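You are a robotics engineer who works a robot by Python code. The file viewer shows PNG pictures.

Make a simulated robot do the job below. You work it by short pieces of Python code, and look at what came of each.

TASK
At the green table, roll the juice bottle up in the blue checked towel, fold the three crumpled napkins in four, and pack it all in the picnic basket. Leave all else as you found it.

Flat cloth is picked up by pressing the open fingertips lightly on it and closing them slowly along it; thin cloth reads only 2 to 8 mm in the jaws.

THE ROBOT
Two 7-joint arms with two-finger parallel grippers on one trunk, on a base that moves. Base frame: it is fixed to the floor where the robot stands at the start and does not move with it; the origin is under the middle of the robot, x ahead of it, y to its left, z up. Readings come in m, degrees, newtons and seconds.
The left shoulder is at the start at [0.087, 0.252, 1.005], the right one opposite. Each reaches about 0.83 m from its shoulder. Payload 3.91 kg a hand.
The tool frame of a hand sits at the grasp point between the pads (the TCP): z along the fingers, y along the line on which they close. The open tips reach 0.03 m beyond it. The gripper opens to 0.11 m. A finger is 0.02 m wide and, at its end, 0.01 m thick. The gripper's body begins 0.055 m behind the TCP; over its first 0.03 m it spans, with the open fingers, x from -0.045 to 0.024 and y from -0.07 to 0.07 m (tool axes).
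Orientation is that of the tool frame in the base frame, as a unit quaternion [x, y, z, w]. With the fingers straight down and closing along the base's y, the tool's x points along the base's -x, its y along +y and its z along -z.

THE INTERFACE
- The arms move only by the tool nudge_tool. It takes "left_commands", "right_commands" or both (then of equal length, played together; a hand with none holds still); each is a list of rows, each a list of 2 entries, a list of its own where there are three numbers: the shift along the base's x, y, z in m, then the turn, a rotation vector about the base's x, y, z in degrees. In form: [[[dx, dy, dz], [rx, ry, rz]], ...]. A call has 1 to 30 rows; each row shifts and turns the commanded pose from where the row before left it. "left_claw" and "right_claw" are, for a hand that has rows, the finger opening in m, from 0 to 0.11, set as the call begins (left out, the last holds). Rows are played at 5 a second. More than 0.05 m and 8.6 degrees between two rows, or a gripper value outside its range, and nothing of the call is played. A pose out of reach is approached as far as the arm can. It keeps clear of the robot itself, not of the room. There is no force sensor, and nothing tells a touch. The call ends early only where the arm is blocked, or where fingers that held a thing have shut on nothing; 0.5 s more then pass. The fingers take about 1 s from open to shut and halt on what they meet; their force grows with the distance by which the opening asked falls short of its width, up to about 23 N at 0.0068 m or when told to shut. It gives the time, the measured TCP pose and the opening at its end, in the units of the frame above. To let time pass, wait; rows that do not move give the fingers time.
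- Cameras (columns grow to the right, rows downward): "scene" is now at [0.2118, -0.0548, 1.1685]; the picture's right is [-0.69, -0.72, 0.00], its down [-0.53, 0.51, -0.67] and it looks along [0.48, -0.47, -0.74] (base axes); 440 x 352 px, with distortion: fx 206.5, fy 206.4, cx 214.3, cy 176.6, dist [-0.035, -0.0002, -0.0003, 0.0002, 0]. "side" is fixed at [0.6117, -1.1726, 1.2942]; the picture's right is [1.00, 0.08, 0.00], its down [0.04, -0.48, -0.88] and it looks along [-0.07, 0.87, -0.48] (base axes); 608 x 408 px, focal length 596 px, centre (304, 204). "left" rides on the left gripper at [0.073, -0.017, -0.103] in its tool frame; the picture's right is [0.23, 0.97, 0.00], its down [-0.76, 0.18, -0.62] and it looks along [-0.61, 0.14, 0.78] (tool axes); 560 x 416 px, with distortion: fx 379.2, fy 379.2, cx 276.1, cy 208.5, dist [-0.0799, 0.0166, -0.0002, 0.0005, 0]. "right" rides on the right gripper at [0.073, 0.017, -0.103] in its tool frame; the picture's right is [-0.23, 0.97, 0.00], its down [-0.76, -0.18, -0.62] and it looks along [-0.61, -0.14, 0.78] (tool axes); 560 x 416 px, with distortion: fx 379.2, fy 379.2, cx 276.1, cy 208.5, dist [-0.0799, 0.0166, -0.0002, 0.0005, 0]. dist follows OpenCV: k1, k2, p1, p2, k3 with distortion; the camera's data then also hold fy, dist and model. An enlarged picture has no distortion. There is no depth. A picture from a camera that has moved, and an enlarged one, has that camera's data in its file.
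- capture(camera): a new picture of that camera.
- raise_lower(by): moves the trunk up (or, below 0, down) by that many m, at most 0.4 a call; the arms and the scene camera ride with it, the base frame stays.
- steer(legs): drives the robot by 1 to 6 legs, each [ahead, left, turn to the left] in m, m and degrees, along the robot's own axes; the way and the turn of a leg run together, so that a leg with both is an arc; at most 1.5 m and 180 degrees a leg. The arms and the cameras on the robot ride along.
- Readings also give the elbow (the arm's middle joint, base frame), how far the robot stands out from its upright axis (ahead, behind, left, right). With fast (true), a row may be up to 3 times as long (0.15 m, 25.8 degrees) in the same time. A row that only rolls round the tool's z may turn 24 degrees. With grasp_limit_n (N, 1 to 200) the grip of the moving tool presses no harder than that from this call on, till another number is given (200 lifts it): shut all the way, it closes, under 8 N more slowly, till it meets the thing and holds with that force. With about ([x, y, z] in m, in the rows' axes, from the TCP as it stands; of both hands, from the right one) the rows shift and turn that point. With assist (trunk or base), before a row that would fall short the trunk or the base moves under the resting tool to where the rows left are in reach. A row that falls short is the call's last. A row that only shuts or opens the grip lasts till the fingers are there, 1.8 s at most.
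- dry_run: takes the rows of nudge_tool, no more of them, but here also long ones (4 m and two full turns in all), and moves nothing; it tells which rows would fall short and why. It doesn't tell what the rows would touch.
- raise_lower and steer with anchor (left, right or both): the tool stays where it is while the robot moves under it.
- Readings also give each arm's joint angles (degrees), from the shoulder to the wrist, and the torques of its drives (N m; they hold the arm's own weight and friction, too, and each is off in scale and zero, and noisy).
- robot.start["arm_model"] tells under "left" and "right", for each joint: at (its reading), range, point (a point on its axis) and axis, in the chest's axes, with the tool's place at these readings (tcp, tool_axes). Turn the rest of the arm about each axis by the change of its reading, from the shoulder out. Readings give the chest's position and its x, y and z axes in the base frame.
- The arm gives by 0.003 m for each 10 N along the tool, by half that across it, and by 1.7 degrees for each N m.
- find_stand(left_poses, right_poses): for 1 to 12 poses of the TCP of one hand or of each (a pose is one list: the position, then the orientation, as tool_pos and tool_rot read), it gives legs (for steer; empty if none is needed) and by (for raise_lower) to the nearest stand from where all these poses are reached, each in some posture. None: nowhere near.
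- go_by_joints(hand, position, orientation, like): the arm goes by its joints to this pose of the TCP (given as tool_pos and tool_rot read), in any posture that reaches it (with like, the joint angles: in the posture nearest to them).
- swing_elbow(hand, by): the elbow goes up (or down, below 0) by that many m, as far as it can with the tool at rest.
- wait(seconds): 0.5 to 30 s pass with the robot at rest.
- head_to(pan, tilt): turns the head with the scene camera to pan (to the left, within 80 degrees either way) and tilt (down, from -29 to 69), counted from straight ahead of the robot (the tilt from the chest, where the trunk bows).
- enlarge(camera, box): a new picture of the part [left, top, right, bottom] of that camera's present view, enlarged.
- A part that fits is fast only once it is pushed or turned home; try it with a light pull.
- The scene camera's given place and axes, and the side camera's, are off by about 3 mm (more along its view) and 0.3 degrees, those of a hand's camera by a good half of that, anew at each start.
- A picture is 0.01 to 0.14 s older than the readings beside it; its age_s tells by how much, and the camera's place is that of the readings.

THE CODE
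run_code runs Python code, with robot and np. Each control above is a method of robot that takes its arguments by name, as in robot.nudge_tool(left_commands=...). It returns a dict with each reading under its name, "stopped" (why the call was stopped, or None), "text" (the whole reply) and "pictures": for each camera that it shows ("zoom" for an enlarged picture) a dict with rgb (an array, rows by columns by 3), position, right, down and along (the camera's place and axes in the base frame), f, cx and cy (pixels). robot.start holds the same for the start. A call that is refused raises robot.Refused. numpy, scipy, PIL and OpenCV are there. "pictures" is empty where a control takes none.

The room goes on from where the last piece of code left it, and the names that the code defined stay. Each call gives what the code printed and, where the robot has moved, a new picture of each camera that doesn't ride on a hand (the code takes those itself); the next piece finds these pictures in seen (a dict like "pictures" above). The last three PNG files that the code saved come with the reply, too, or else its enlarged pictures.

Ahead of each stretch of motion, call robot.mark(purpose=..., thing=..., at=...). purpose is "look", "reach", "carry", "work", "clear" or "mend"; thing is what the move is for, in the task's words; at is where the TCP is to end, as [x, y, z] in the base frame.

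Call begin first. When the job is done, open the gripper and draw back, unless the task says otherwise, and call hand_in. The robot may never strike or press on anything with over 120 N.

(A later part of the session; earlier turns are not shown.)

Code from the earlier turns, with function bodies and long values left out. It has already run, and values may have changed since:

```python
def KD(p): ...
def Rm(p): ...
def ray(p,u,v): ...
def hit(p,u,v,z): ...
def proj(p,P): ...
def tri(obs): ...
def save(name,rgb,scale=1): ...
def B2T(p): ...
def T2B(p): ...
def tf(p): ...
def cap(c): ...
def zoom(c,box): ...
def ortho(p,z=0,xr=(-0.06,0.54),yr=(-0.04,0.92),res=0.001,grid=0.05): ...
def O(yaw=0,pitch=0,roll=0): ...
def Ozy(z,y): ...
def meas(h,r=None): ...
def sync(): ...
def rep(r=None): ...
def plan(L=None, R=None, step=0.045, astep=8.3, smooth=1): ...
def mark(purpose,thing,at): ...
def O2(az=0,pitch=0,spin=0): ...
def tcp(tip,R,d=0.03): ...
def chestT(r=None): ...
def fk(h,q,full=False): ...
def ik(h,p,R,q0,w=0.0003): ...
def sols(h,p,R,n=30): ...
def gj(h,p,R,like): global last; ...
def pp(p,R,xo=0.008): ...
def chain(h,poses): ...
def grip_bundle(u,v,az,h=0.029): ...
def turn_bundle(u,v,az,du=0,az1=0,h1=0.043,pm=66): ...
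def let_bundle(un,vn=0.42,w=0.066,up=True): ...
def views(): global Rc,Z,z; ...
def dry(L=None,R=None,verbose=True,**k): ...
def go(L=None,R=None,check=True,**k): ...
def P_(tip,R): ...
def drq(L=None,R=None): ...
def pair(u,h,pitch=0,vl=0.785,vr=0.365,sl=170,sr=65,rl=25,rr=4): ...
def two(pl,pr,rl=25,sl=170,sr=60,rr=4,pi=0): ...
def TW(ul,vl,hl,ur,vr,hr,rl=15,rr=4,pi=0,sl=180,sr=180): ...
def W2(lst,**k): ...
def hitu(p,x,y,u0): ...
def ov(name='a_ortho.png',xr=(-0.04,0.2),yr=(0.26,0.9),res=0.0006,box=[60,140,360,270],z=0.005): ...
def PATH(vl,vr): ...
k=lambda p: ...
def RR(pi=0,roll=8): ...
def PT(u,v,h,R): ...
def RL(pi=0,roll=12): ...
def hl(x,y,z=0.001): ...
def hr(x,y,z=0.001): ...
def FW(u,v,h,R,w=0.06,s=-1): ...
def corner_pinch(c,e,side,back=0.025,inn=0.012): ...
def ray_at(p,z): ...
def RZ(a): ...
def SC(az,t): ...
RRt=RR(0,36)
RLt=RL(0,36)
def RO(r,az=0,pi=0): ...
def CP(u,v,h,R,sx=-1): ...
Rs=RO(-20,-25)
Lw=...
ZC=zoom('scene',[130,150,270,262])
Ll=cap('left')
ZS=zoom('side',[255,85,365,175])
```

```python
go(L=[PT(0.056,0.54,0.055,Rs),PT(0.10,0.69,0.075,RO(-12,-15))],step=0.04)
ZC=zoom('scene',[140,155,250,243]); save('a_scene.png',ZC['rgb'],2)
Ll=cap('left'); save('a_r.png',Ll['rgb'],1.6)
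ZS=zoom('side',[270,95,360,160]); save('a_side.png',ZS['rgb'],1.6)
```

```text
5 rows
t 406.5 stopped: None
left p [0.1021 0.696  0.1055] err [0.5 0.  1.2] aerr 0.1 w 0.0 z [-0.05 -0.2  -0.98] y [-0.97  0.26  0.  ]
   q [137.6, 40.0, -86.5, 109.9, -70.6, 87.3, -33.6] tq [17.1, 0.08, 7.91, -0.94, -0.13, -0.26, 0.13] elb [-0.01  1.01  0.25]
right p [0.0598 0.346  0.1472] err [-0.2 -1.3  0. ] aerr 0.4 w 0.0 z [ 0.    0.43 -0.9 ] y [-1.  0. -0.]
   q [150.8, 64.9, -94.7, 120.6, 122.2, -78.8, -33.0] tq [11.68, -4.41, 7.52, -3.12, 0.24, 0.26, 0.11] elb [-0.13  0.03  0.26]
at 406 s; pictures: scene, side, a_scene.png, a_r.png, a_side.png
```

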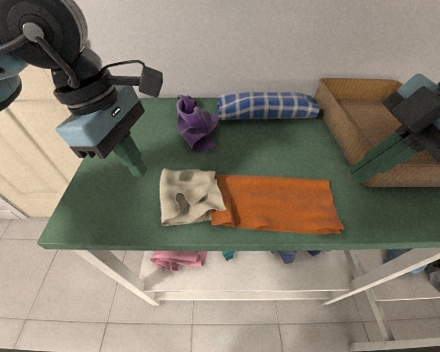

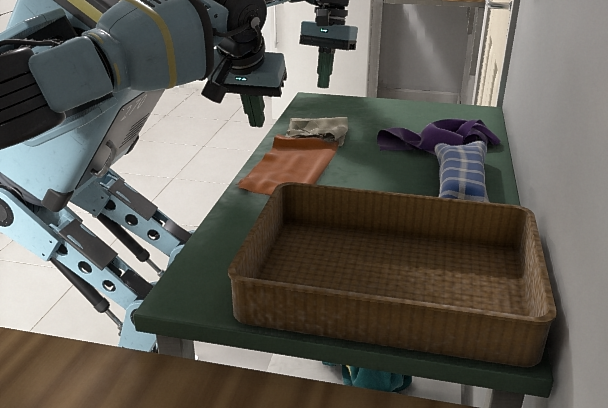

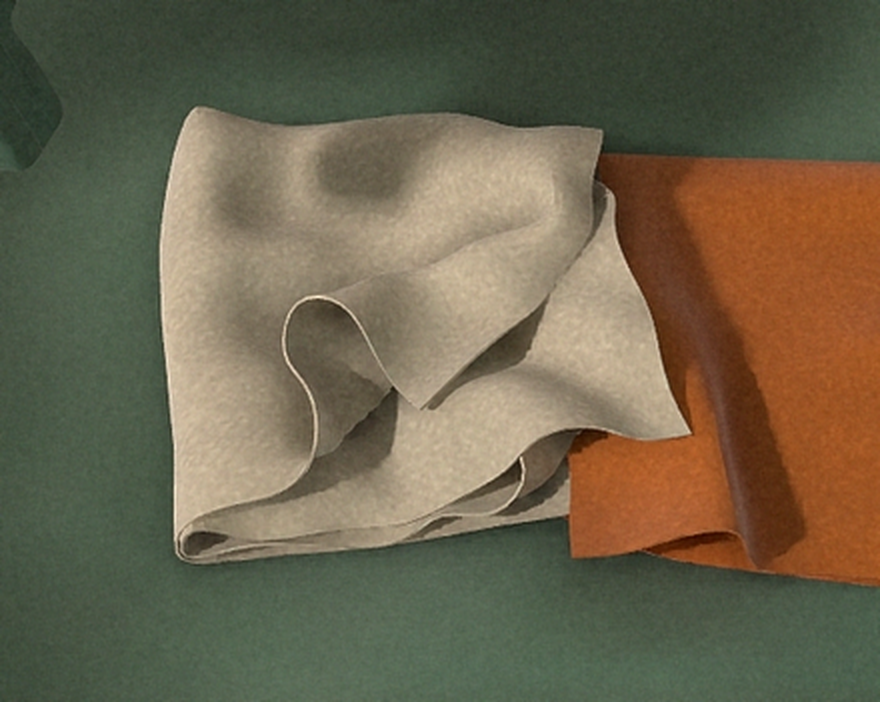

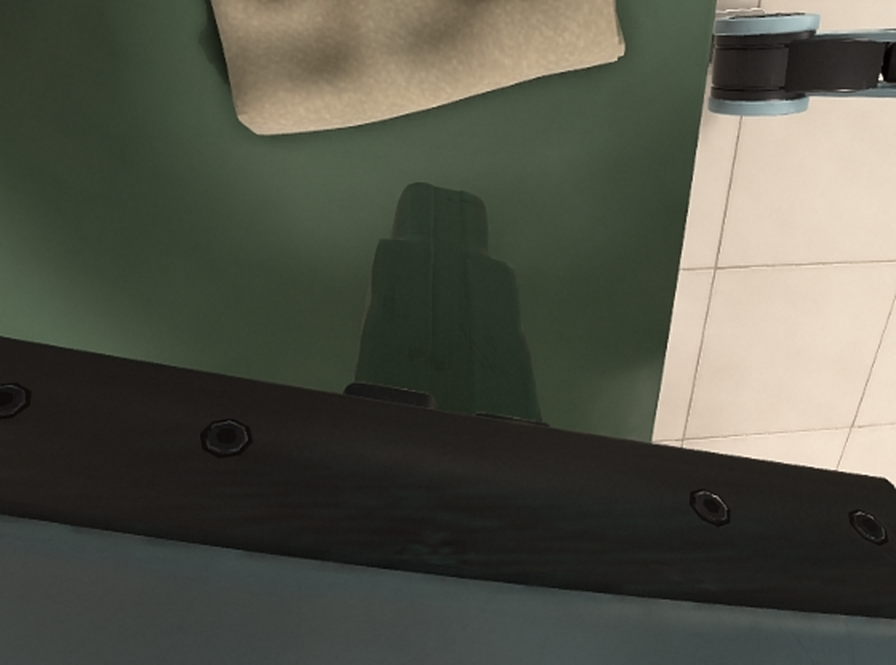

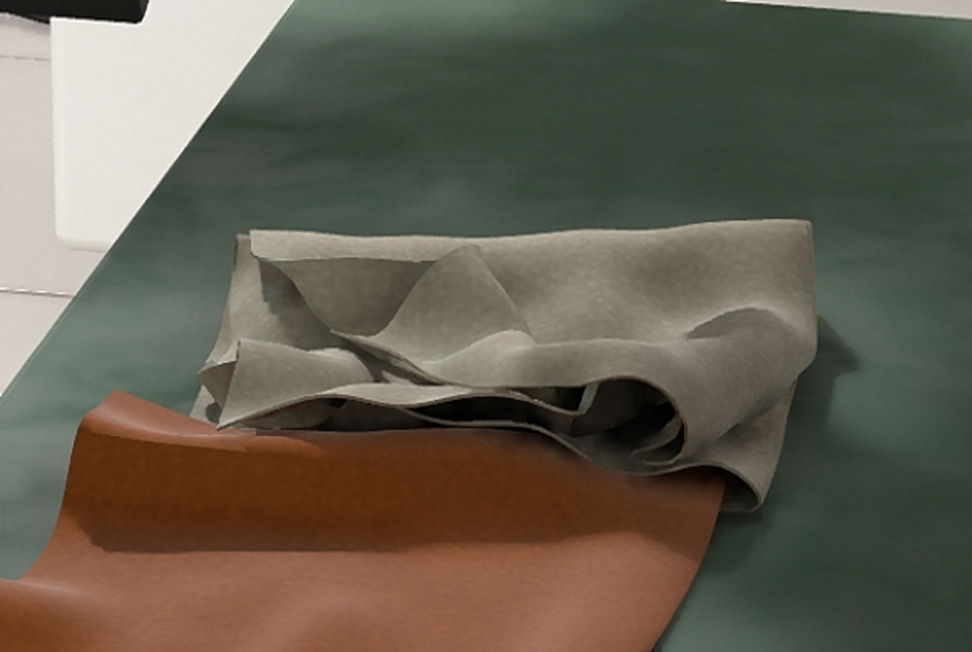

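```python
mark('work','beige napkin',(0.06,0.545,0.04))
Lw=[PT(0.116,0.66,0.055,RLt),PT(0.118,0.648,0.035,RLt),PT(0.118,0.647,0.018,RLt),PT(0.118,0.647,0.0065,RLt)]
Rw=[PT(0.08,0.59,0.065,RRt),PT(0.081,0.615,0.04,RRt),PT(0.081,0.616,0.024,RRt),PT(0.081,0.616,0.0112,RRt)]
go(L=Lw,R=Rw,step=0.035)
go(R=[PT(0.069,0.589,0.0122,RRt),PT(0.058,0.563,0.013,RRt)],step=0.007)
ZC=zoom('scene',[130,150,270,260]); save('a_scene.png',ZC['rgb'],2)
Ll=cap('left'); Rr=cap('right'); save('a_r.png',np.hstack([Ll['rgb'],Rr['rgb']]),1.2)
```

```text
11 rows
t 409.1 stopped: None
left p [0.1186 0.6645 0.0334] err [ 0.6 -0.1  2.6] aerr 0.2 w 0.0 z [ 0.   -0.59 -0.81] y [-1. -0. -0.]
   q [122.6, 47.0, -86.3, 113.2, -75.3, 59.6, -27.9] tq [13.81, 1.18, 6.89, 1.4, -0.23, -0.51, 0.14] elb [-0.03  1.04  0.17]
right p [0.0802 0.5974 0.0361] err [-0.8 -1.   0.6] aerr 0.1 w 0.0 z [ 0.    0.59 -0.81] y [-1.  0. -0.]
   q [137.1, 28.0, -102.4, 114.1, 101.3, -43.7, -7.8] tq [16.19, 0.47, 8.27, -1.61, 0.06, 0.48, 0.1] elb [0.02 0.19 0.24]
10 rows
t 411.4 stopped: None
left p [0.1187 0.6645 0.0333] err [ 0.7 -0.1  2.5] aerr 0.2 w 0.0 z [ 0.   -0.59 -0.81] y [-1. -0. -0.]
   q [122.7, 47.0, -86.3, 113.2, -75.3, 59.6, -27.9] tq [14.47, 0.19, 6.34, 1.47, -0.29, -0.34, 0.08] elb [-0.03  1.04  0.17]
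right p [0.0571 0.545  0.0373] err [-0.9 -0.3  0. ] aerr 0.3 w 0.0 z [ 0.01  0.59 -0.81] y [-1.  0. -0.]
   q [138.4, 38.0, -103.3, 123.2, 100.8, -44.3, -8.8] tq [13.91, 0.01, 7.98, -1.87, 0.05, 0.48, 0.03] elb [-0.01  0.14  0.24]
at 411 s; pictures: scene, side, a_scene.png, a_r.png
```

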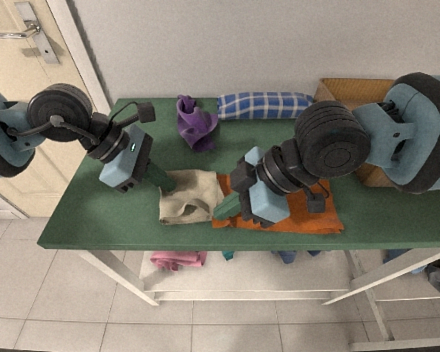

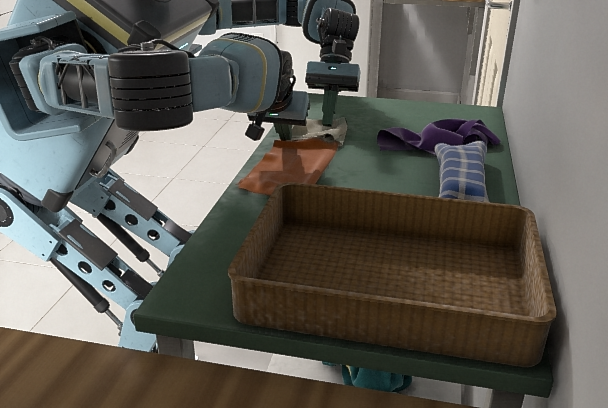

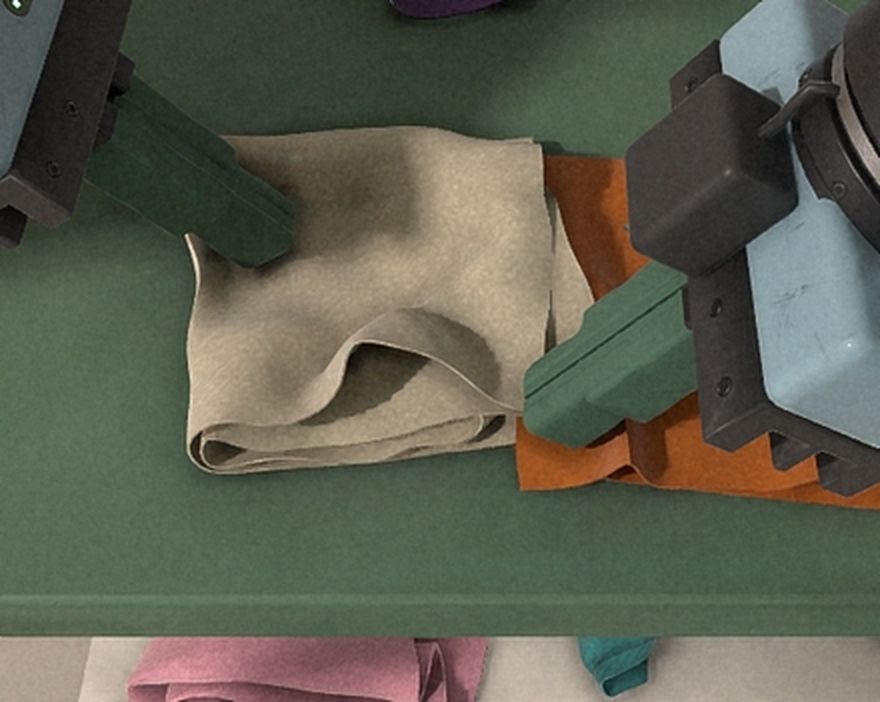

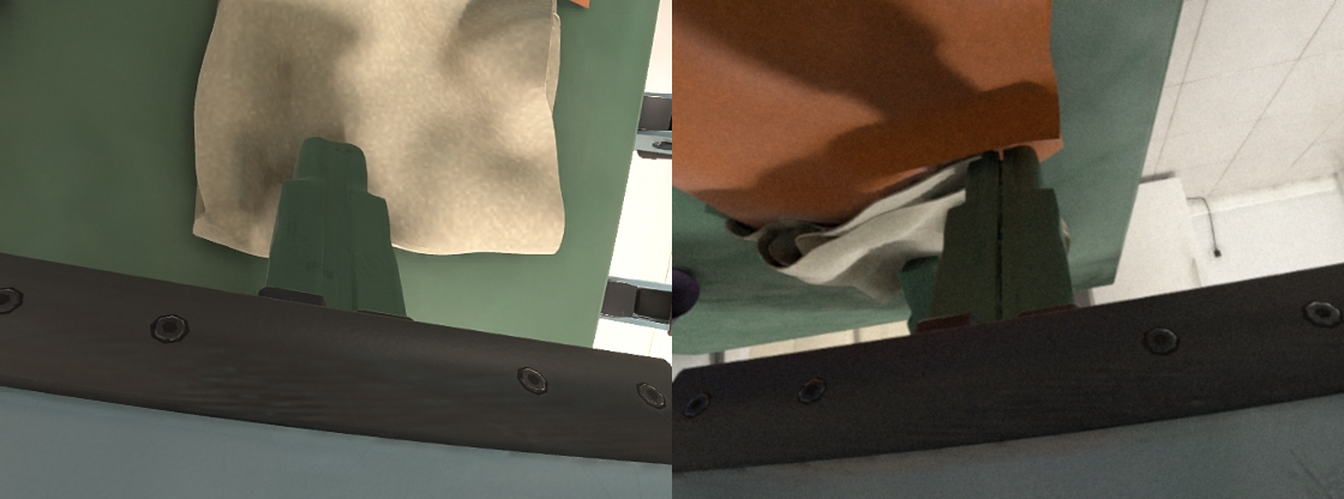

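```python
mark('clear','beige napkin',(0.1,0.5,0.15))
go(L=[PT(0.118,0.65,0.035,RLt),PT(0.11,0.62,0.11,RO(-15))],R=[PT(0.056,0.555,0.04,RRt),PT(0.05,0.42,0.12,RR(0,25))],step=0.04)
ov(xr=(-0.02,0.2),yr=(0.3,0.72),res=0.0004,box=[130,150,360,260],z=0.006)
def orange_path(s,r0):
    return [PT(0.075,0.40+s,0.08,RO(r0*0.5,-5)),CP(0.06,0.35+s,0.002,RO(r0,-6),1),CP(0.065,0.39+s,0.07,RO(-35,-4),1),CP(0.072,0.455+s,0.105,RO(-62,0),1),CP(0.08,0.54+s,0.05,RO(-72,0),1)]
Rpark=[PT(0.03,0.25,0.17,RR(0,15))]*5
for s in (0.10,0.13,0.16,0.19):
    for r0 in (10,20):
        print(s,r0,dry(orange_path(s,r0),Rpark))
```

```text
5 rows
t 413.6 stopped: None
left p [0.1103 0.6261 0.1403] err [ 0.3 -1.7  1.3] aerr 0.3 w 0.0 z [ 0.   -0.26 -0.97] y [-1. -0. -0.]
   q [142.1, 30.2, -86.4, 104.4, -69.5, 83.1, -14.1] tq [16.52, 0.41, 8.62, -1.09, -0.2, -0.49, 0.1] elb [0.01 0.96 0.27]
right p [0.0489 0.4067 0.1472] err [-1.1 -0.6  0. ] aerr 0.3 w 0.0 z [ 0.01  0.42 -0.91] y [-1.    0.   -0.01]
   q [149.4, 56.7, -92.0, 123.6, 120.2, -74.3, -22.5] tq [11.93, -3.14, 7.2, -3.34, 0.19, 0.36, 0.07] elb [-0.09  0.06  0.27]
every row is in reach
0.1 10 True
left hand would fall short: row 6 (row 6: the arm would meet the robot's body; short by 0.034 m and 4.0 degrees; another posture of the arm reaches the last pose; with assist the robot looks for a place from which the rows are in reach)
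0.1 20 False
every row is in reach
0.13 10 True
every row is in reach
0.13 20 True
every row is in reach
0.16 10 True
every row is in reach
0.16 20 True
every row is in reach
0.19 10 True
every row is in reach
0.19 20 True
at 414 s; pictures: scene, side, a_ortho.png
```

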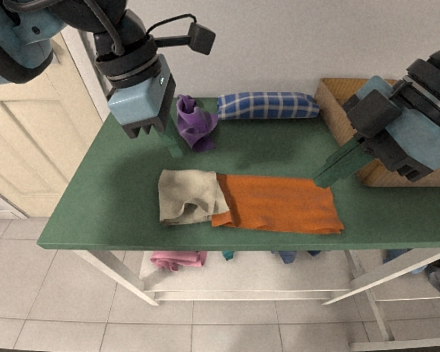

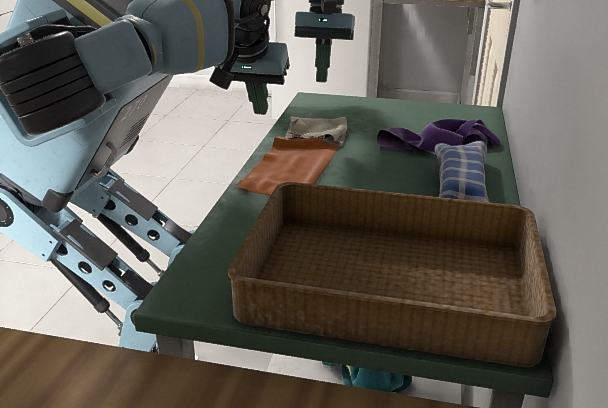

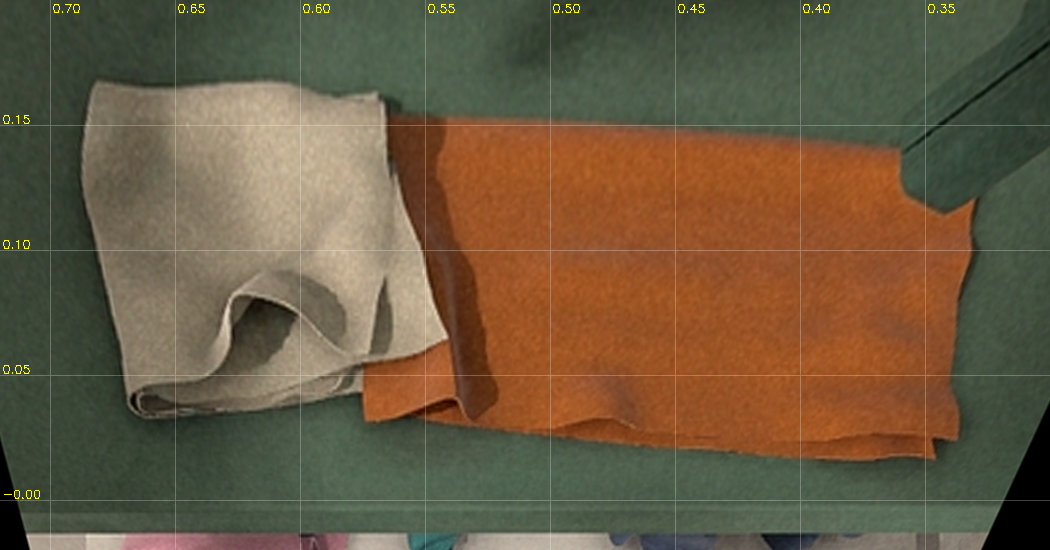

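```python
mark('reach','orange napkin',(0.06,0.35,0.1))
r=robot.steer(legs=[[0,-0.145,0]]); print(r['stopped']); last=r; sync(); rep(r)
print({k:v for k,v in r.items() if 'chest' in k or 'base' in k})
go(L=[PT(0.075,0.36,0.07,RO(6,-5))],R=[PT(0.02,0.11,0.17,RR(0,15))],lc=0.046,step=0.04)
Ll=cap('left'); im=ortho(Ll,z=0.002,xr=(-0.01,0.16),yr=(0.28,0.42),res=0.00025,grid=0.02); save('a_o.png',im,1); save('a_r.png',Ll['rgb'],1.6)
```

```text
None
t 415.6 stopped: None
left p [0.1105 0.4823 0.1402] err [0. 0. 0.] aerr 0.0 w 0.0 z [ 0.   -0.26 -0.97] y [-1. -0. -0.]
   q [142.1, 30.2, -86.4, 104.4, -69.5, 83.1, -14.1] tq [16.74, 1.02, 8.43, -0.76, -0.08, -0.57, 0.1] elb [0.01 0.82 0.27]
right p [0.0492 0.2622 0.1472] err [0. 0. 0.] aerr 0.0 w 0.0 z [ 0.    0.42 -0.91] y [-1.  0. -0.]
   q [149.3, 56.7, -92.0, 123.6, 120.2, -74.2, -22.5] tq [12.32, -2.9, 7.36, -3.29, 0.13, 0.28, 0.09] elb [-0.09 -0.09  0.27]
{'chest position': [0.1187, -0.1486, 1.0165], 'chest axes': [[0.8069, -0.1106, -0.5803], [0.1353, 0.9908, -0.0007], [0.575, -0.078, 0.8144]]}
5 rows
t 417.6 stopped: None
left p [0.0755 0.3572 0.1   ] err [0.8 0.3 0.2] aerr 0.4 w 0.046 z [ 0.01  0.1  -1.  ] y [-1.    0.09  0.  ]
   q [144.8, -0.3, -93.1, 88.3, -71.3, 93.2, -7.7] tq [17.05, 3.26, 8.14, -1.44, -0.27, -0.2, 0.12] elb [0.03 0.64 0.29]
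right p [0.0199 0.1013 0.1991] err [-0.1 -0.9  0.1] aerr 0.3 w 0.0 z [ 0.    0.26 -0.97] y [-1.  0. -0.]
   q [153.4, 74.3, -83.6, 118.5, 123.9, -102.8, -36.4] tq [9.13, -5.7, 6.89, -3.08, 0.2, 0.19, 0.08] elb [-0.18 -0.14  0.24]
at 418 s; pictures: scene, side, a_o.png, a_r.png
```

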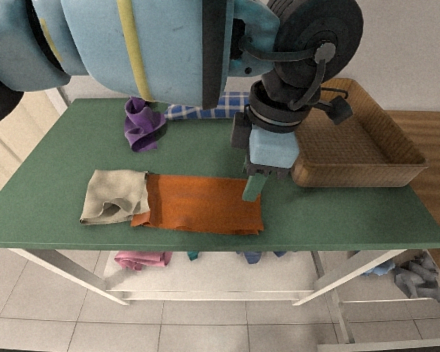

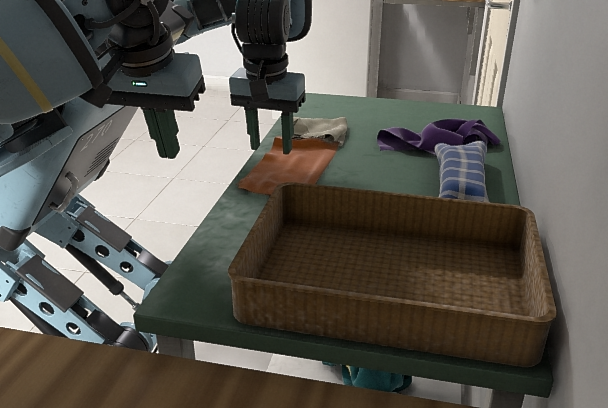

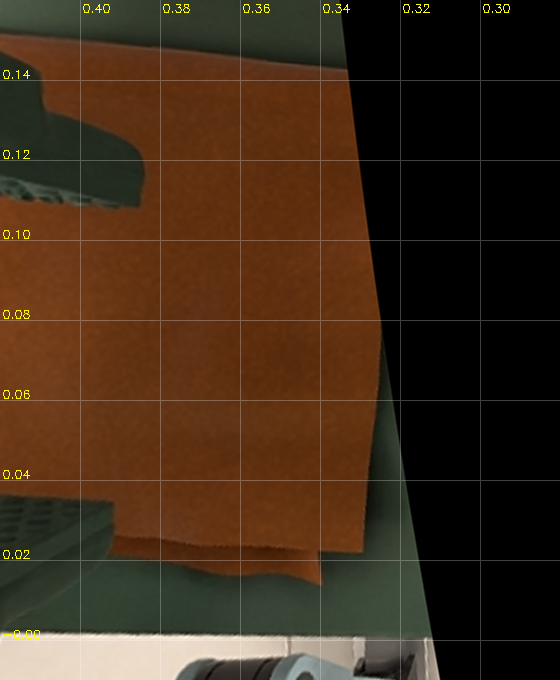

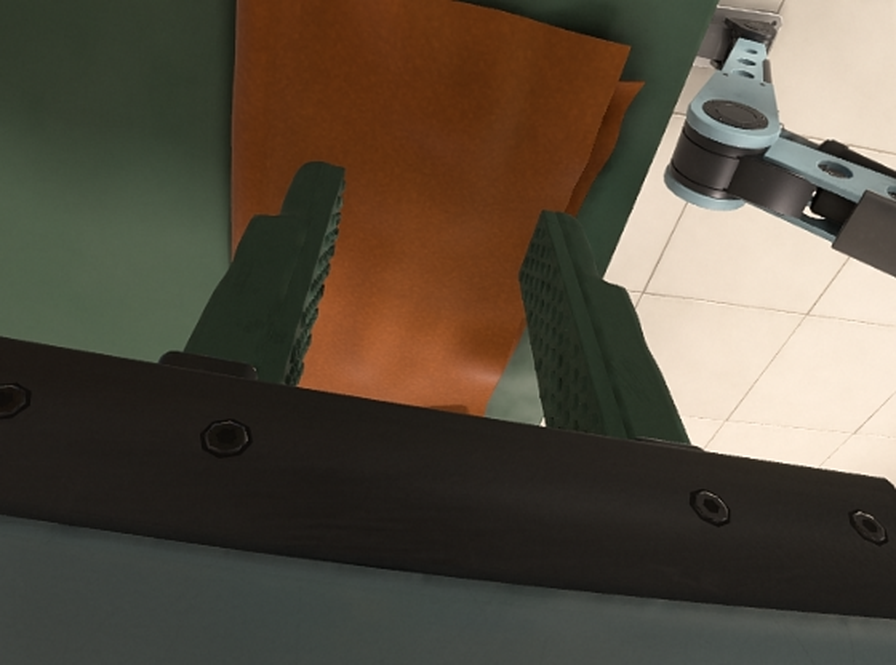

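```python
R0=RO(10,-6)
go(L=[CP(0.067,0.345,0.02,R0,1),CP(0.067,0.345,0.0005,R0,1)],lc=0.05,step=0.02)
go(L=[None],lc=0,grasp_limit_n=7.5)
Ll=cap('left'); save('a_r.png',Ll['rgb'],1.6)
ZS=zoom('side',[225,135,325,210]); save('a_side.png',ZS['rgb'],1.6)
```

```text
4 rows
t 418.9 stopped: None
left p [0.0676 0.3493 0.0325] err [ 0.1 -0.3  0.7] aerr 0.2 w 0.0499 z [ 0.02  0.17 -0.98] y [-0.99  0.11  0.  ]
   q [141.0, -4.5, -99.9, 88.7, -75.0, 89.6, -5.8] tq [15.52, 3.29, 7.47, -0.32, -0.31, -0.3, 0.17] elb [0.04 0.62 0.27]
right p [0.0196 0.1013 0.1993] err [-0.4 -0.9  0.3] aerr 0.3 w 0.0 z [ 0.    0.26 -0.97] y [-1.  0. -0.]
   q [153.5, 74.2, -83.6, 118.5, 124.0, -102.9, -36.4] tq [8.92, -5.4, 6.58, -2.83, 0.13, 0.22, 0.02] elb [-0.18 -0.14  0.24]
1 rows
t 422.1 stopped: None
left p [0.0668 0.3493 0.0327] err [-0.7 -0.3  0.9] aerr 0.3 w 0.011 z [ 0.02  0.17 -0.99] y [-0.99  0.11 -0.  ]
   q [141.1, -4.5, -99.8, 89.0, -75.2, 89.5, -5.6] tq [15.84, 2.85, 6.89, -0.64, -0.44, -0.28, 0.08] elb [0.04 0.62 0.27]
right p [0.0196 0.1013 0.1992] err [-0.4 -0.9  0.2] aerr 0.3 w 0.0 z [ 0.    0.26 -0.97] y [-1.  0. -0.]
   q [153.5, 74.2, -83.6, 118.5, 124.0, -102.9, -36.4] tq [9.26, -5.17, 6.88, -3.18, 0.18, 0.15, 0.07] elb [-0.18 -0.14  0.24]
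at 422 s; pictures: scene, side, a_r.png, a_side.png
```

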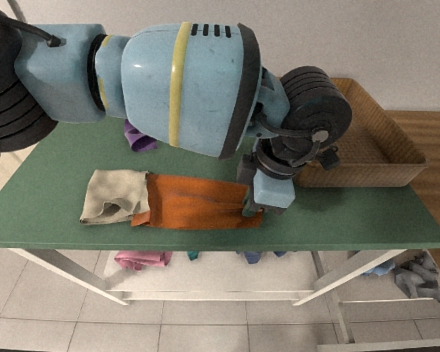

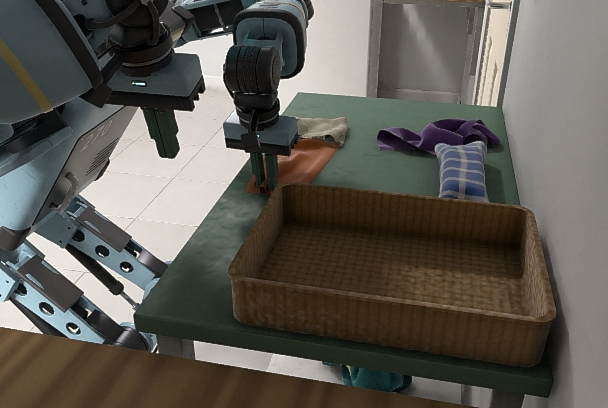

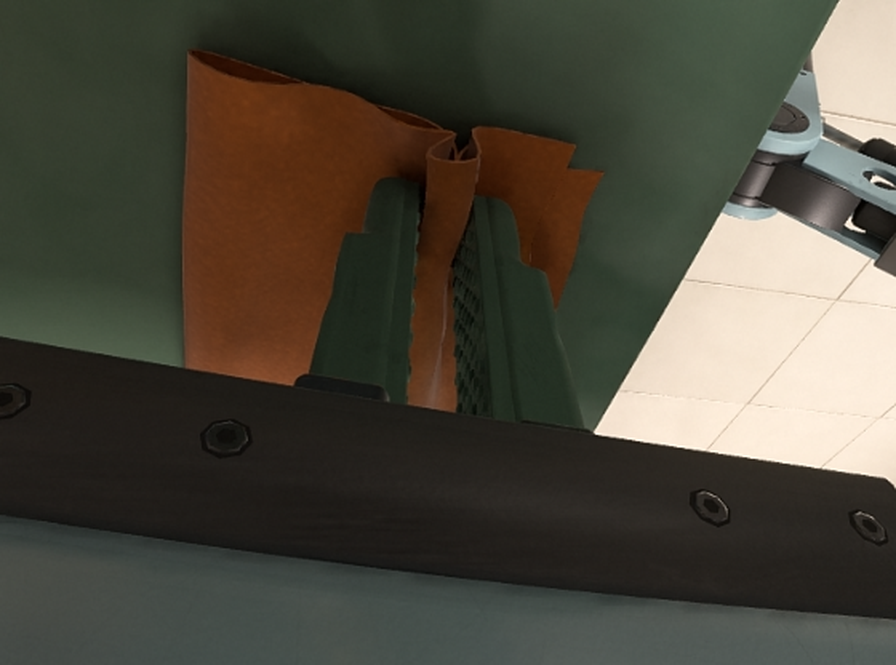

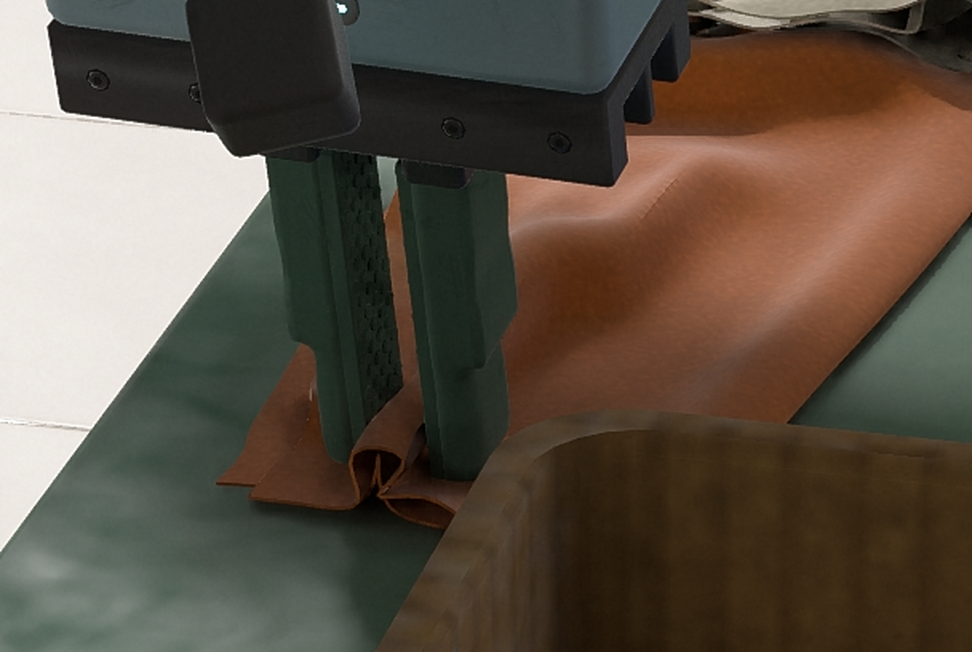

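```python
go(L=[None],lc=0,grasp_limit_n=22)
Ll=cap('left'); save('a_r0.png',Ll['rgb'],1.2)
if meas('left') is not None: pass
w=last['left']['opening'] if 'left' in last and isinstance(last['left'],dict) and 'opening' in last['left'] else None
print([k for k in last.keys()])
```

```text
1 rows
t 422.8 stopped: None
left p [0.0675 0.3494 0.0328] err [ 0.  -0.2  1. ] aerr 0.3 w 0.0087 z [ 0.02  0.17 -0.99] y [-0.99  0.1  -0.  ]
   q [141.1, -4.3, -99.8, 89.0, -75.1, 89.5, -5.2] tq [16.3, 3.6, 6.64, -0.39, -0.35, -0.1, 0.16] elb [0.04 0.62 0.27]
right p [0.0197 0.1013 0.1991] err [-0.3 -1.   0.1] aerr 0.3 w 0.0 z [ 0.    0.26 -0.97] y [-1.  0. -0.]
   q [153.5, 74.2, -83.6, 118.5, 124.0, -102.9, -36.4] tq [9.33, -5.01, 6.79, -3.11, 0.17, 0.14, 0.05] elb [-0.18 -0.14  0.24]
['stopped', 'text', 'time_s', 'left_tool_pos', 'left_tool_rot', 'left_grip_width', 'left_joint angles', 'left_joint torques', 'left_elbow', 'right_tool_pos', 'right_tool_rot', 'right_grip_width', 'right_joint angles', 'right_joint torques', 'right_elbow', "left joints allow a turn about the tool's z of", 'trunk travel left (down, up)', 'robot x, y, heading', 'stands out', 'chest position', 'chest axes', 'head pan, tilt', 'pictures']
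at 423 s; pictures: scene, side, a_r0.png
```

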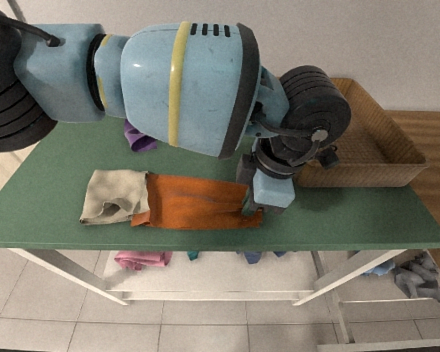

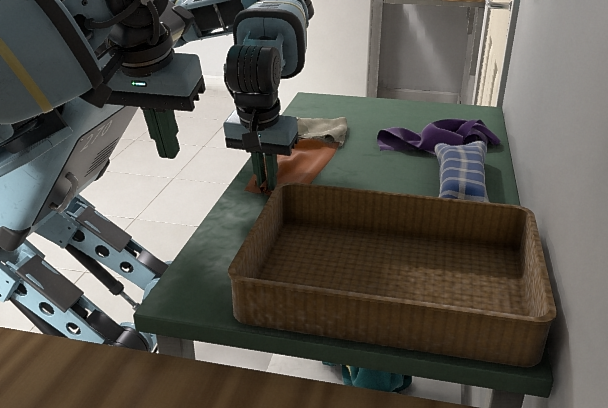

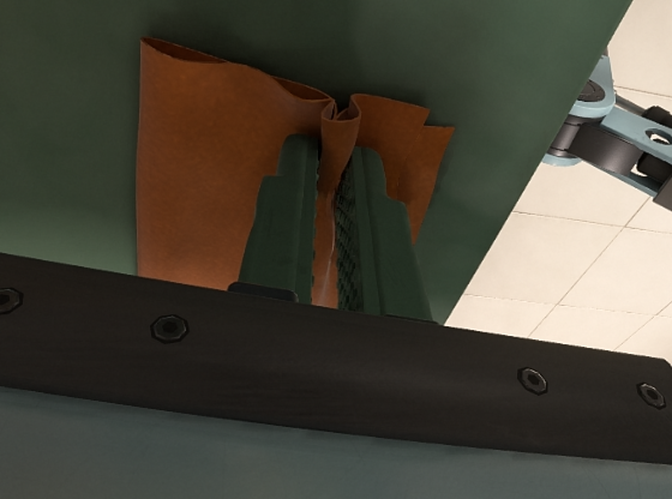

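```python
mark('work','orange napkin',(0.085,0.56,0.06))
Lw=[CP(0.068,0.352,0.028,RO(-10,-6),1),CP(0.070,0.375,0.068,RO(-36,-6),1),CP(0.073,0.415,0.098,RO(-58,-5),1),CP(0.077,0.465,0.105,RO(-72,-5),1),CP(0.082,0.51,0.085,RO(-74,-4),1),CP(0.085,0.533,0.06,RO(-70,-4),1)]
go(L=Lw,step=0.02,astep=8)
Ll=cap('left'); save('a_r.png',Ll['rgb'],1.4)
ZS=zoom('side',[225,70,365,190]); save('a_side.png',ZS['rgb'],1.6)
ov(xr=(-0.02,0.22),yr=(0.35,0.72),res=0.0004,box=[60,130,260,260],z=0.008)
```

```text
18 rows
t 426.8 stopped: None
left p [0.0873 0.5648 0.0614] err [0.1 0.2 0.5] aerr 0.3 w 0.0083 z [-0.06 -0.94 -0.35] y [-1.    0.07  0.  ]
   q [93.4, 61.7, -61.2, 115.7, -45.5, 51.1, -63.5] tq [13.92, 4.93, 7.54, 2.65, 0.32, -0.47, 0.17] elb [-0.12  0.96  0.1 ]
right p [0.0197 0.1014 0.1993] err [-0.3 -0.9  0.3] aerr 0.3 w 0.0 z [ 0.    0.26 -0.97] y [-1.  0. -0.]
   q [153.3, 74.3, -83.6, 118.6, 123.9, -102.7, -36.5] tq [8.82, -5.32, 6.82, -3.16, 0.13, 0.2, 0.03] elb [-0.18 -0.14  0.24]
at 427 s; pictures: scene, side, a_r.png, a_side.png, a_ortho.png
```

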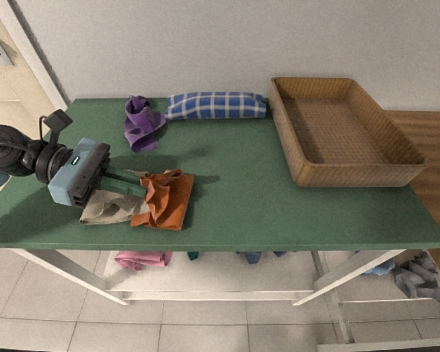

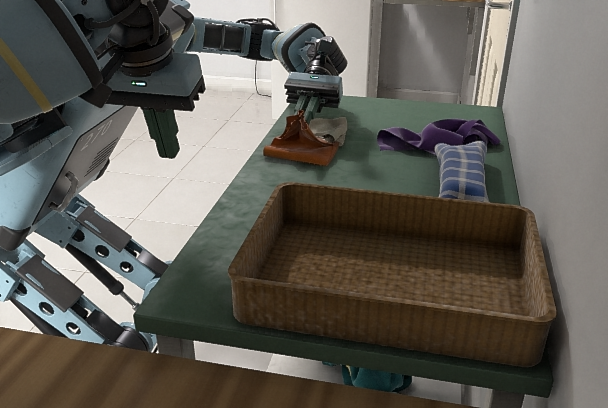

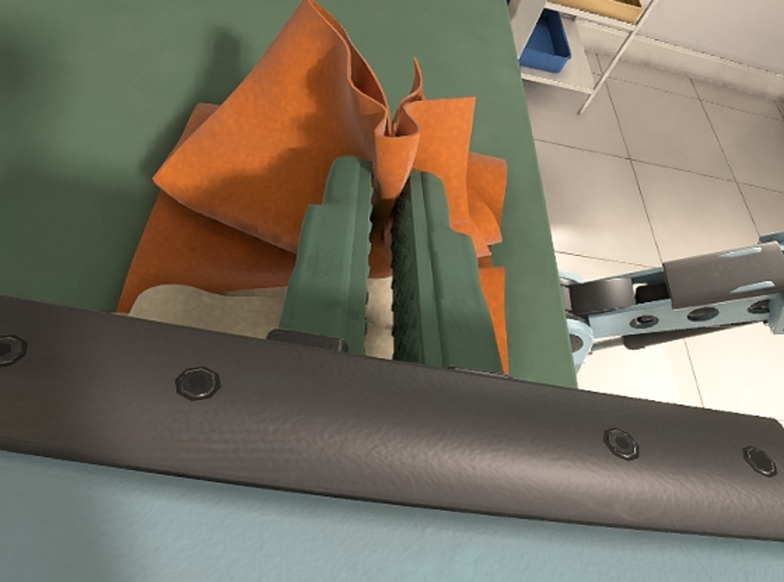

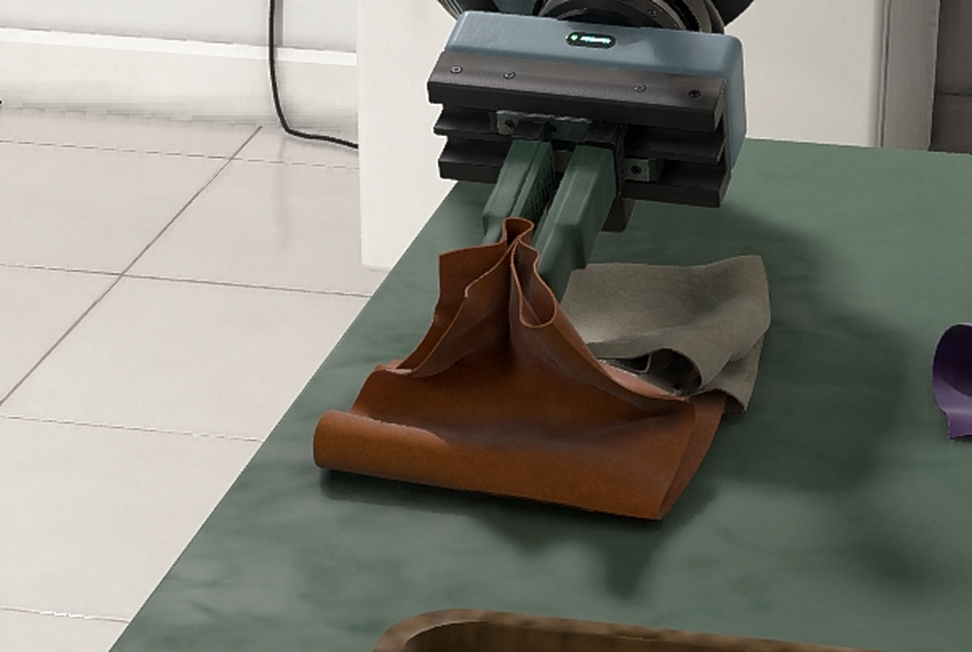

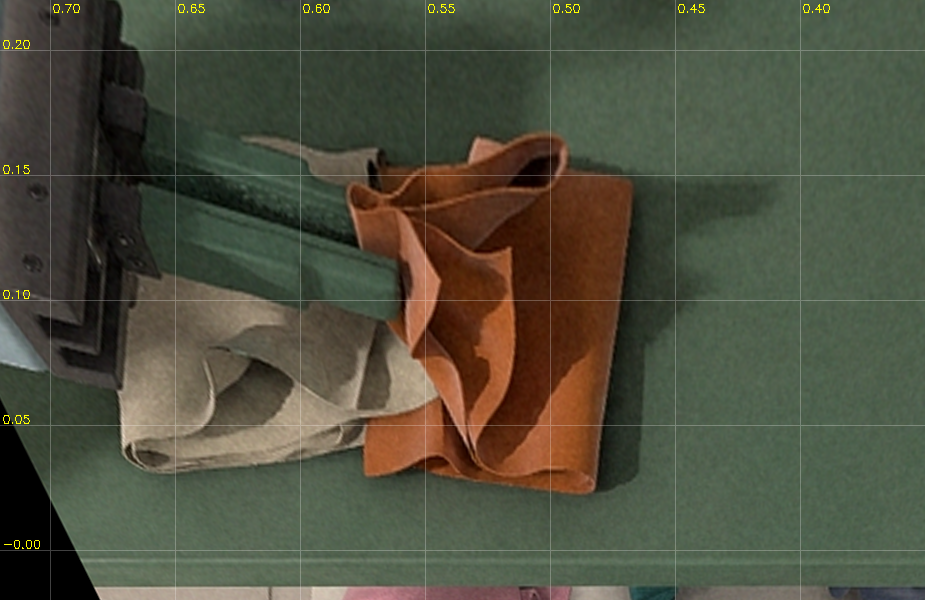

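```python
rep()
p=cap('scene'); save('a_scene.png',p['rgb'],2)
p=cap('side'); save('a_side.png',p['rgb'],1.6)
p=cap('left'); save('a_left.png',p['rgb'],1.6)
```

```text
t 426.8 stopped: None
left p [0.0873 0.5648 0.0614] err [0.1 0.2 0.5] aerr 0.3 w 0.0083 z [-0.06 -0.94 -0.35] y [-1.    0.07  0.  ]
   q [93.4, 61.7, -61.2, 115.7, -45.5, 51.1, -63.5] tq [13.92, 4.93, 7.54, 2.65, 0.32, -0.47, 0.17] elb [-0.12  0.96  0.1 ]
right p [0.0197 0.1014 0.1993] err [-0.3 -0.9  0.3] aerr 0.3 w 0.0 z [ 0.    0.26 -0.97] y [-1.  0. -0.]
   q [153.3, 74.3, -83.6, 118.6, 123.9, -102.7, -36.5] tq [8.82, -5.32, 6.82, -3.16, 0.13, 0.2, 0.03] elb [-0.18 -0.14  0.24]
at 427 s; pictures: a_scene.png, a_side.png, a_left.png
```

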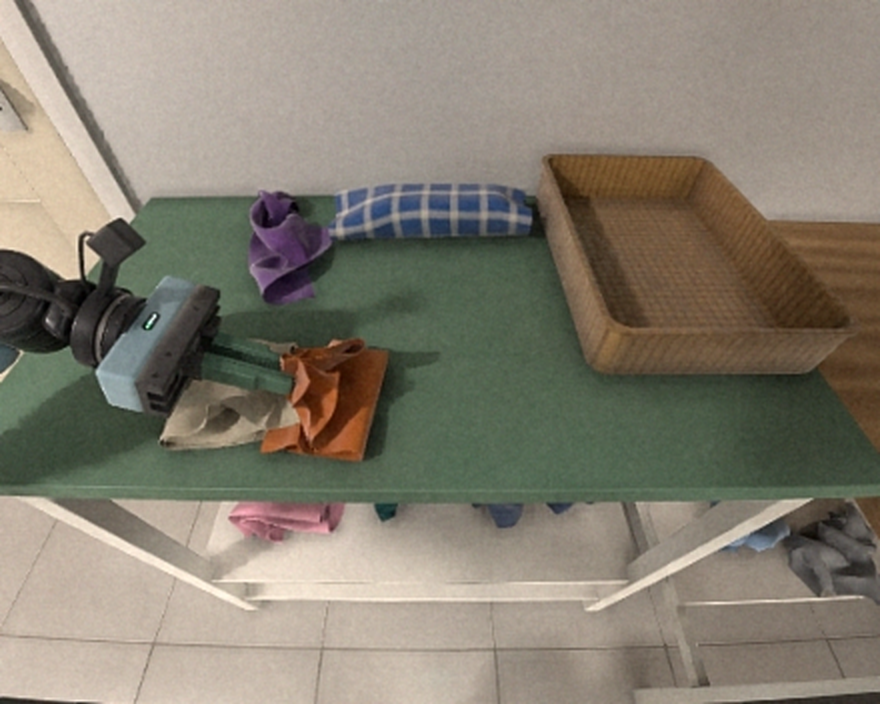

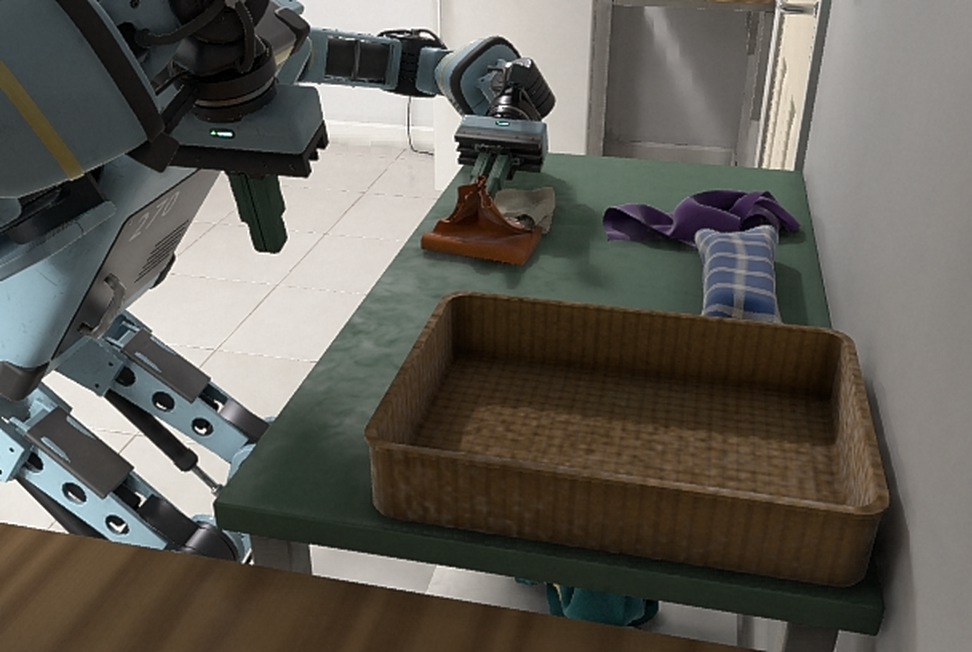

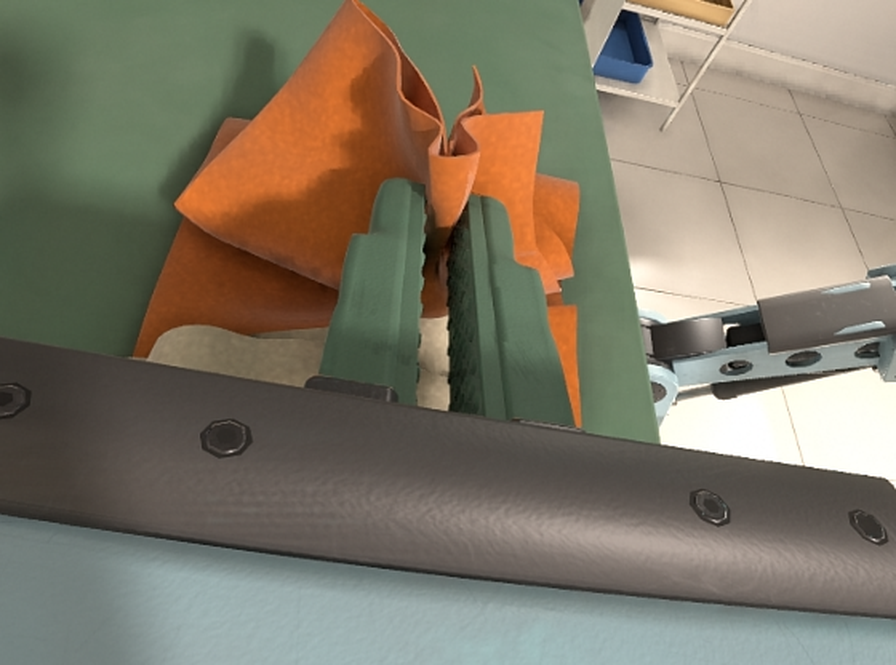

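```python
Z=zoom('scene',[70,150,220,250]); save('a_z1.png',Z['rgb'],2)
Z2=zoom('side',[240,95,370,185]); save('a_z2.png',Z2['rgb'],1.6)
p=cap('right'); save('a_r.png',p['rgb'],1.6)
```

```text
at 427 s; pictures: a_z1.png, a_z2.png, a_r.png
```

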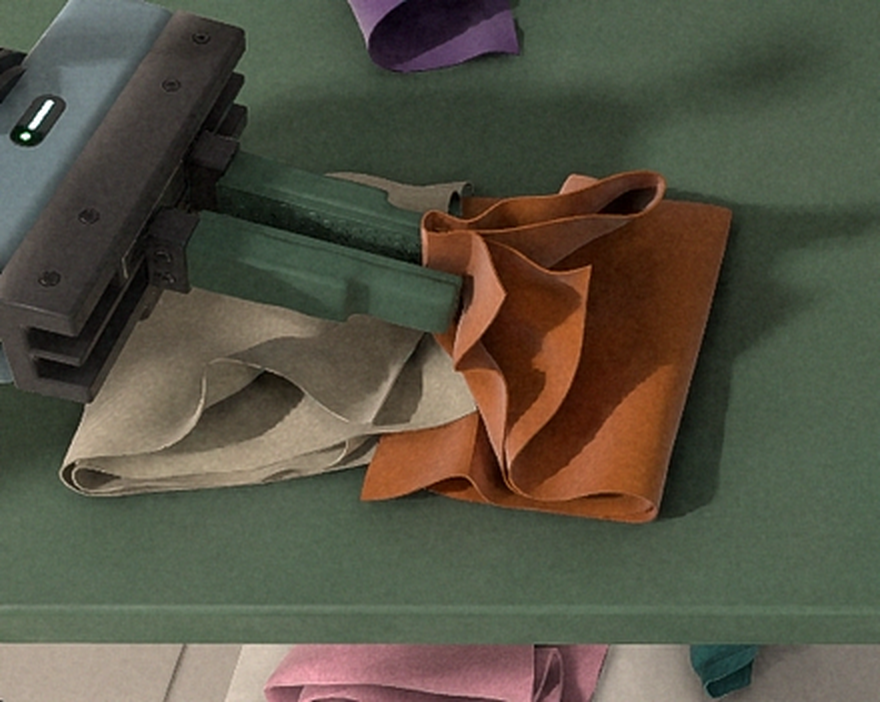

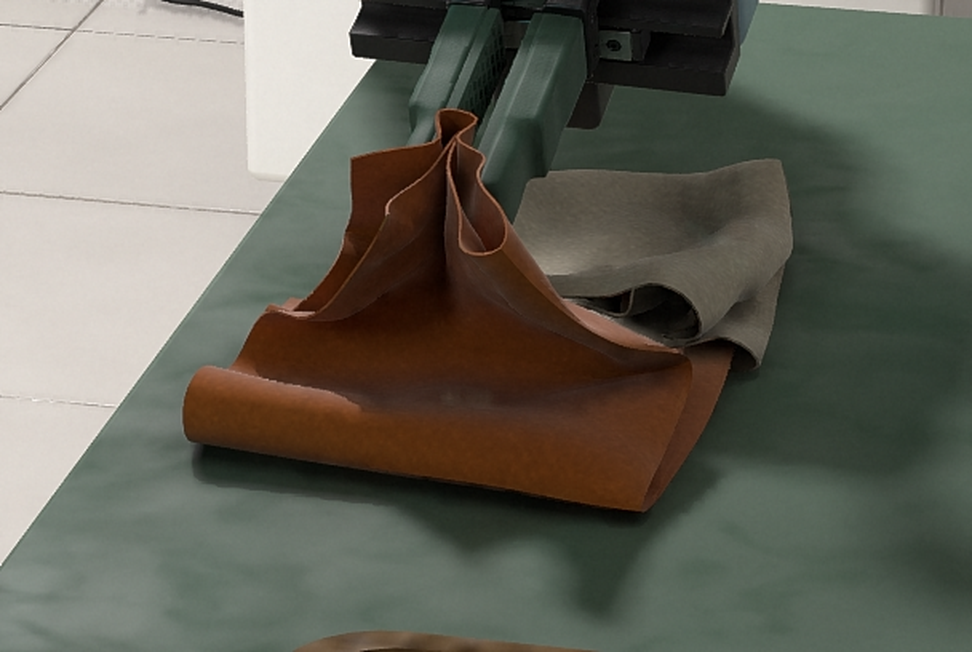

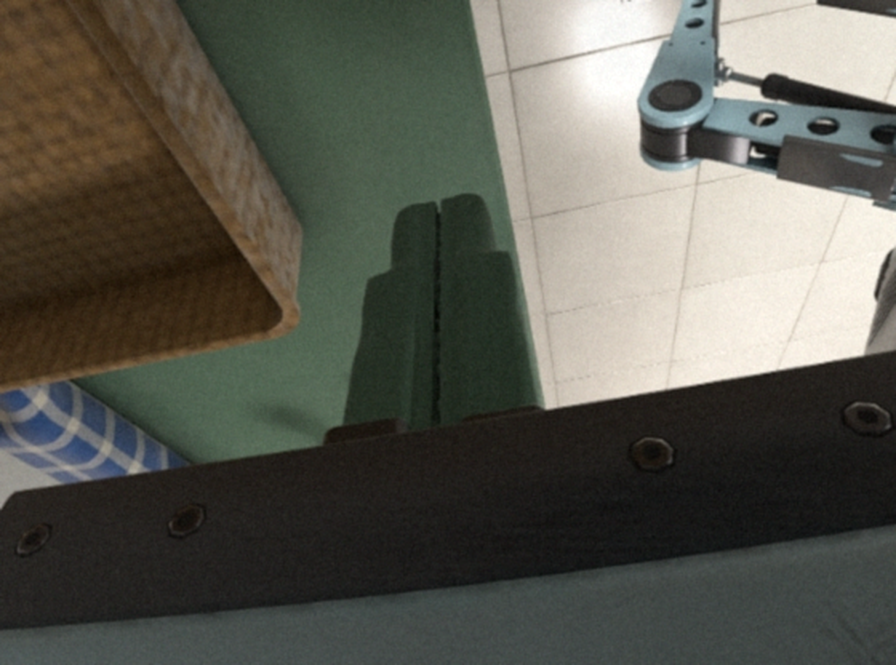

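```python
print(RRt.as_matrix().round(2), RLt.as_matrix().round(2))
RPIN=O(90,0,36)
Lw=[CP(0.085,0.515,0.078,RO(-68,-4),1),CP(0.086,0.49,0.092,RO(-66,-3),1),CP(0.087,0.478,0.088,RO(-66,-3),1)]
Rw=[PT(0.04,0.22,0.16,O(90,8,10)),PT(0.07,0.31,0.12,O(90,3,24)),PT(0.09,0.385,0.075,RPIN)]
mark('work','orange napkin',Lw[-1][0])
go(L=Lw,R=Rw,rc=0.045,step=0.03)
Z=zoom('scene',[70,150,220,250]); save('a_z1.png',Z['rgb'],1.6)
Z2=zoom('side',[240,85,370,185]); save('a_z2.png',Z2['rgb'],1.4)
p=cap('right'); save('a_r.png',p['rgb'],1.6)
```

```text
[[-0.   -1.    0.  ]
 [-0.81  0.    0.59]
 [-0.59  0.   -0.81]] [[-0.   -1.   -0.  ]
 [-0.81  0.   -0.59]
 [ 0.59 -0.   -0.81]]
11 rows
t 429.6 stopped: None
left p [0.0894 0.5089 0.0911] err [ 0.8 -0.5  0. ] aerr 0.1 w 0.0083 z [-0.05 -0.91 -0.41] y [-1.    0.05 -0.  ]
   q [102.7, 54.1, -65.5, 118.0, -56.7, 47.7, -46.2] tq [14.82, 3.25, 7.77, 2.33, 0.16, -0.81, 0.06] elb [-0.08  0.93  0.11]
right p [0.0898 0.3664 0.0987] err [-0.2 -0.9 -0.6] aerr 0.2 w 0.0451 z [-0.    0.59 -0.81] y [-1. -0. -0.]
   q [130.6, 42.8, -84.1, 117.0, 107.7, -61.7, -17.1] tq [14.83, 0.05, 8.9, -1.42, 0.27, 0.61, 0.02] elb [-0.02 -0.03  0.21]
at 430 s; pictures: scene, side, a_z1.png, a_z2.png, a_r.png
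```

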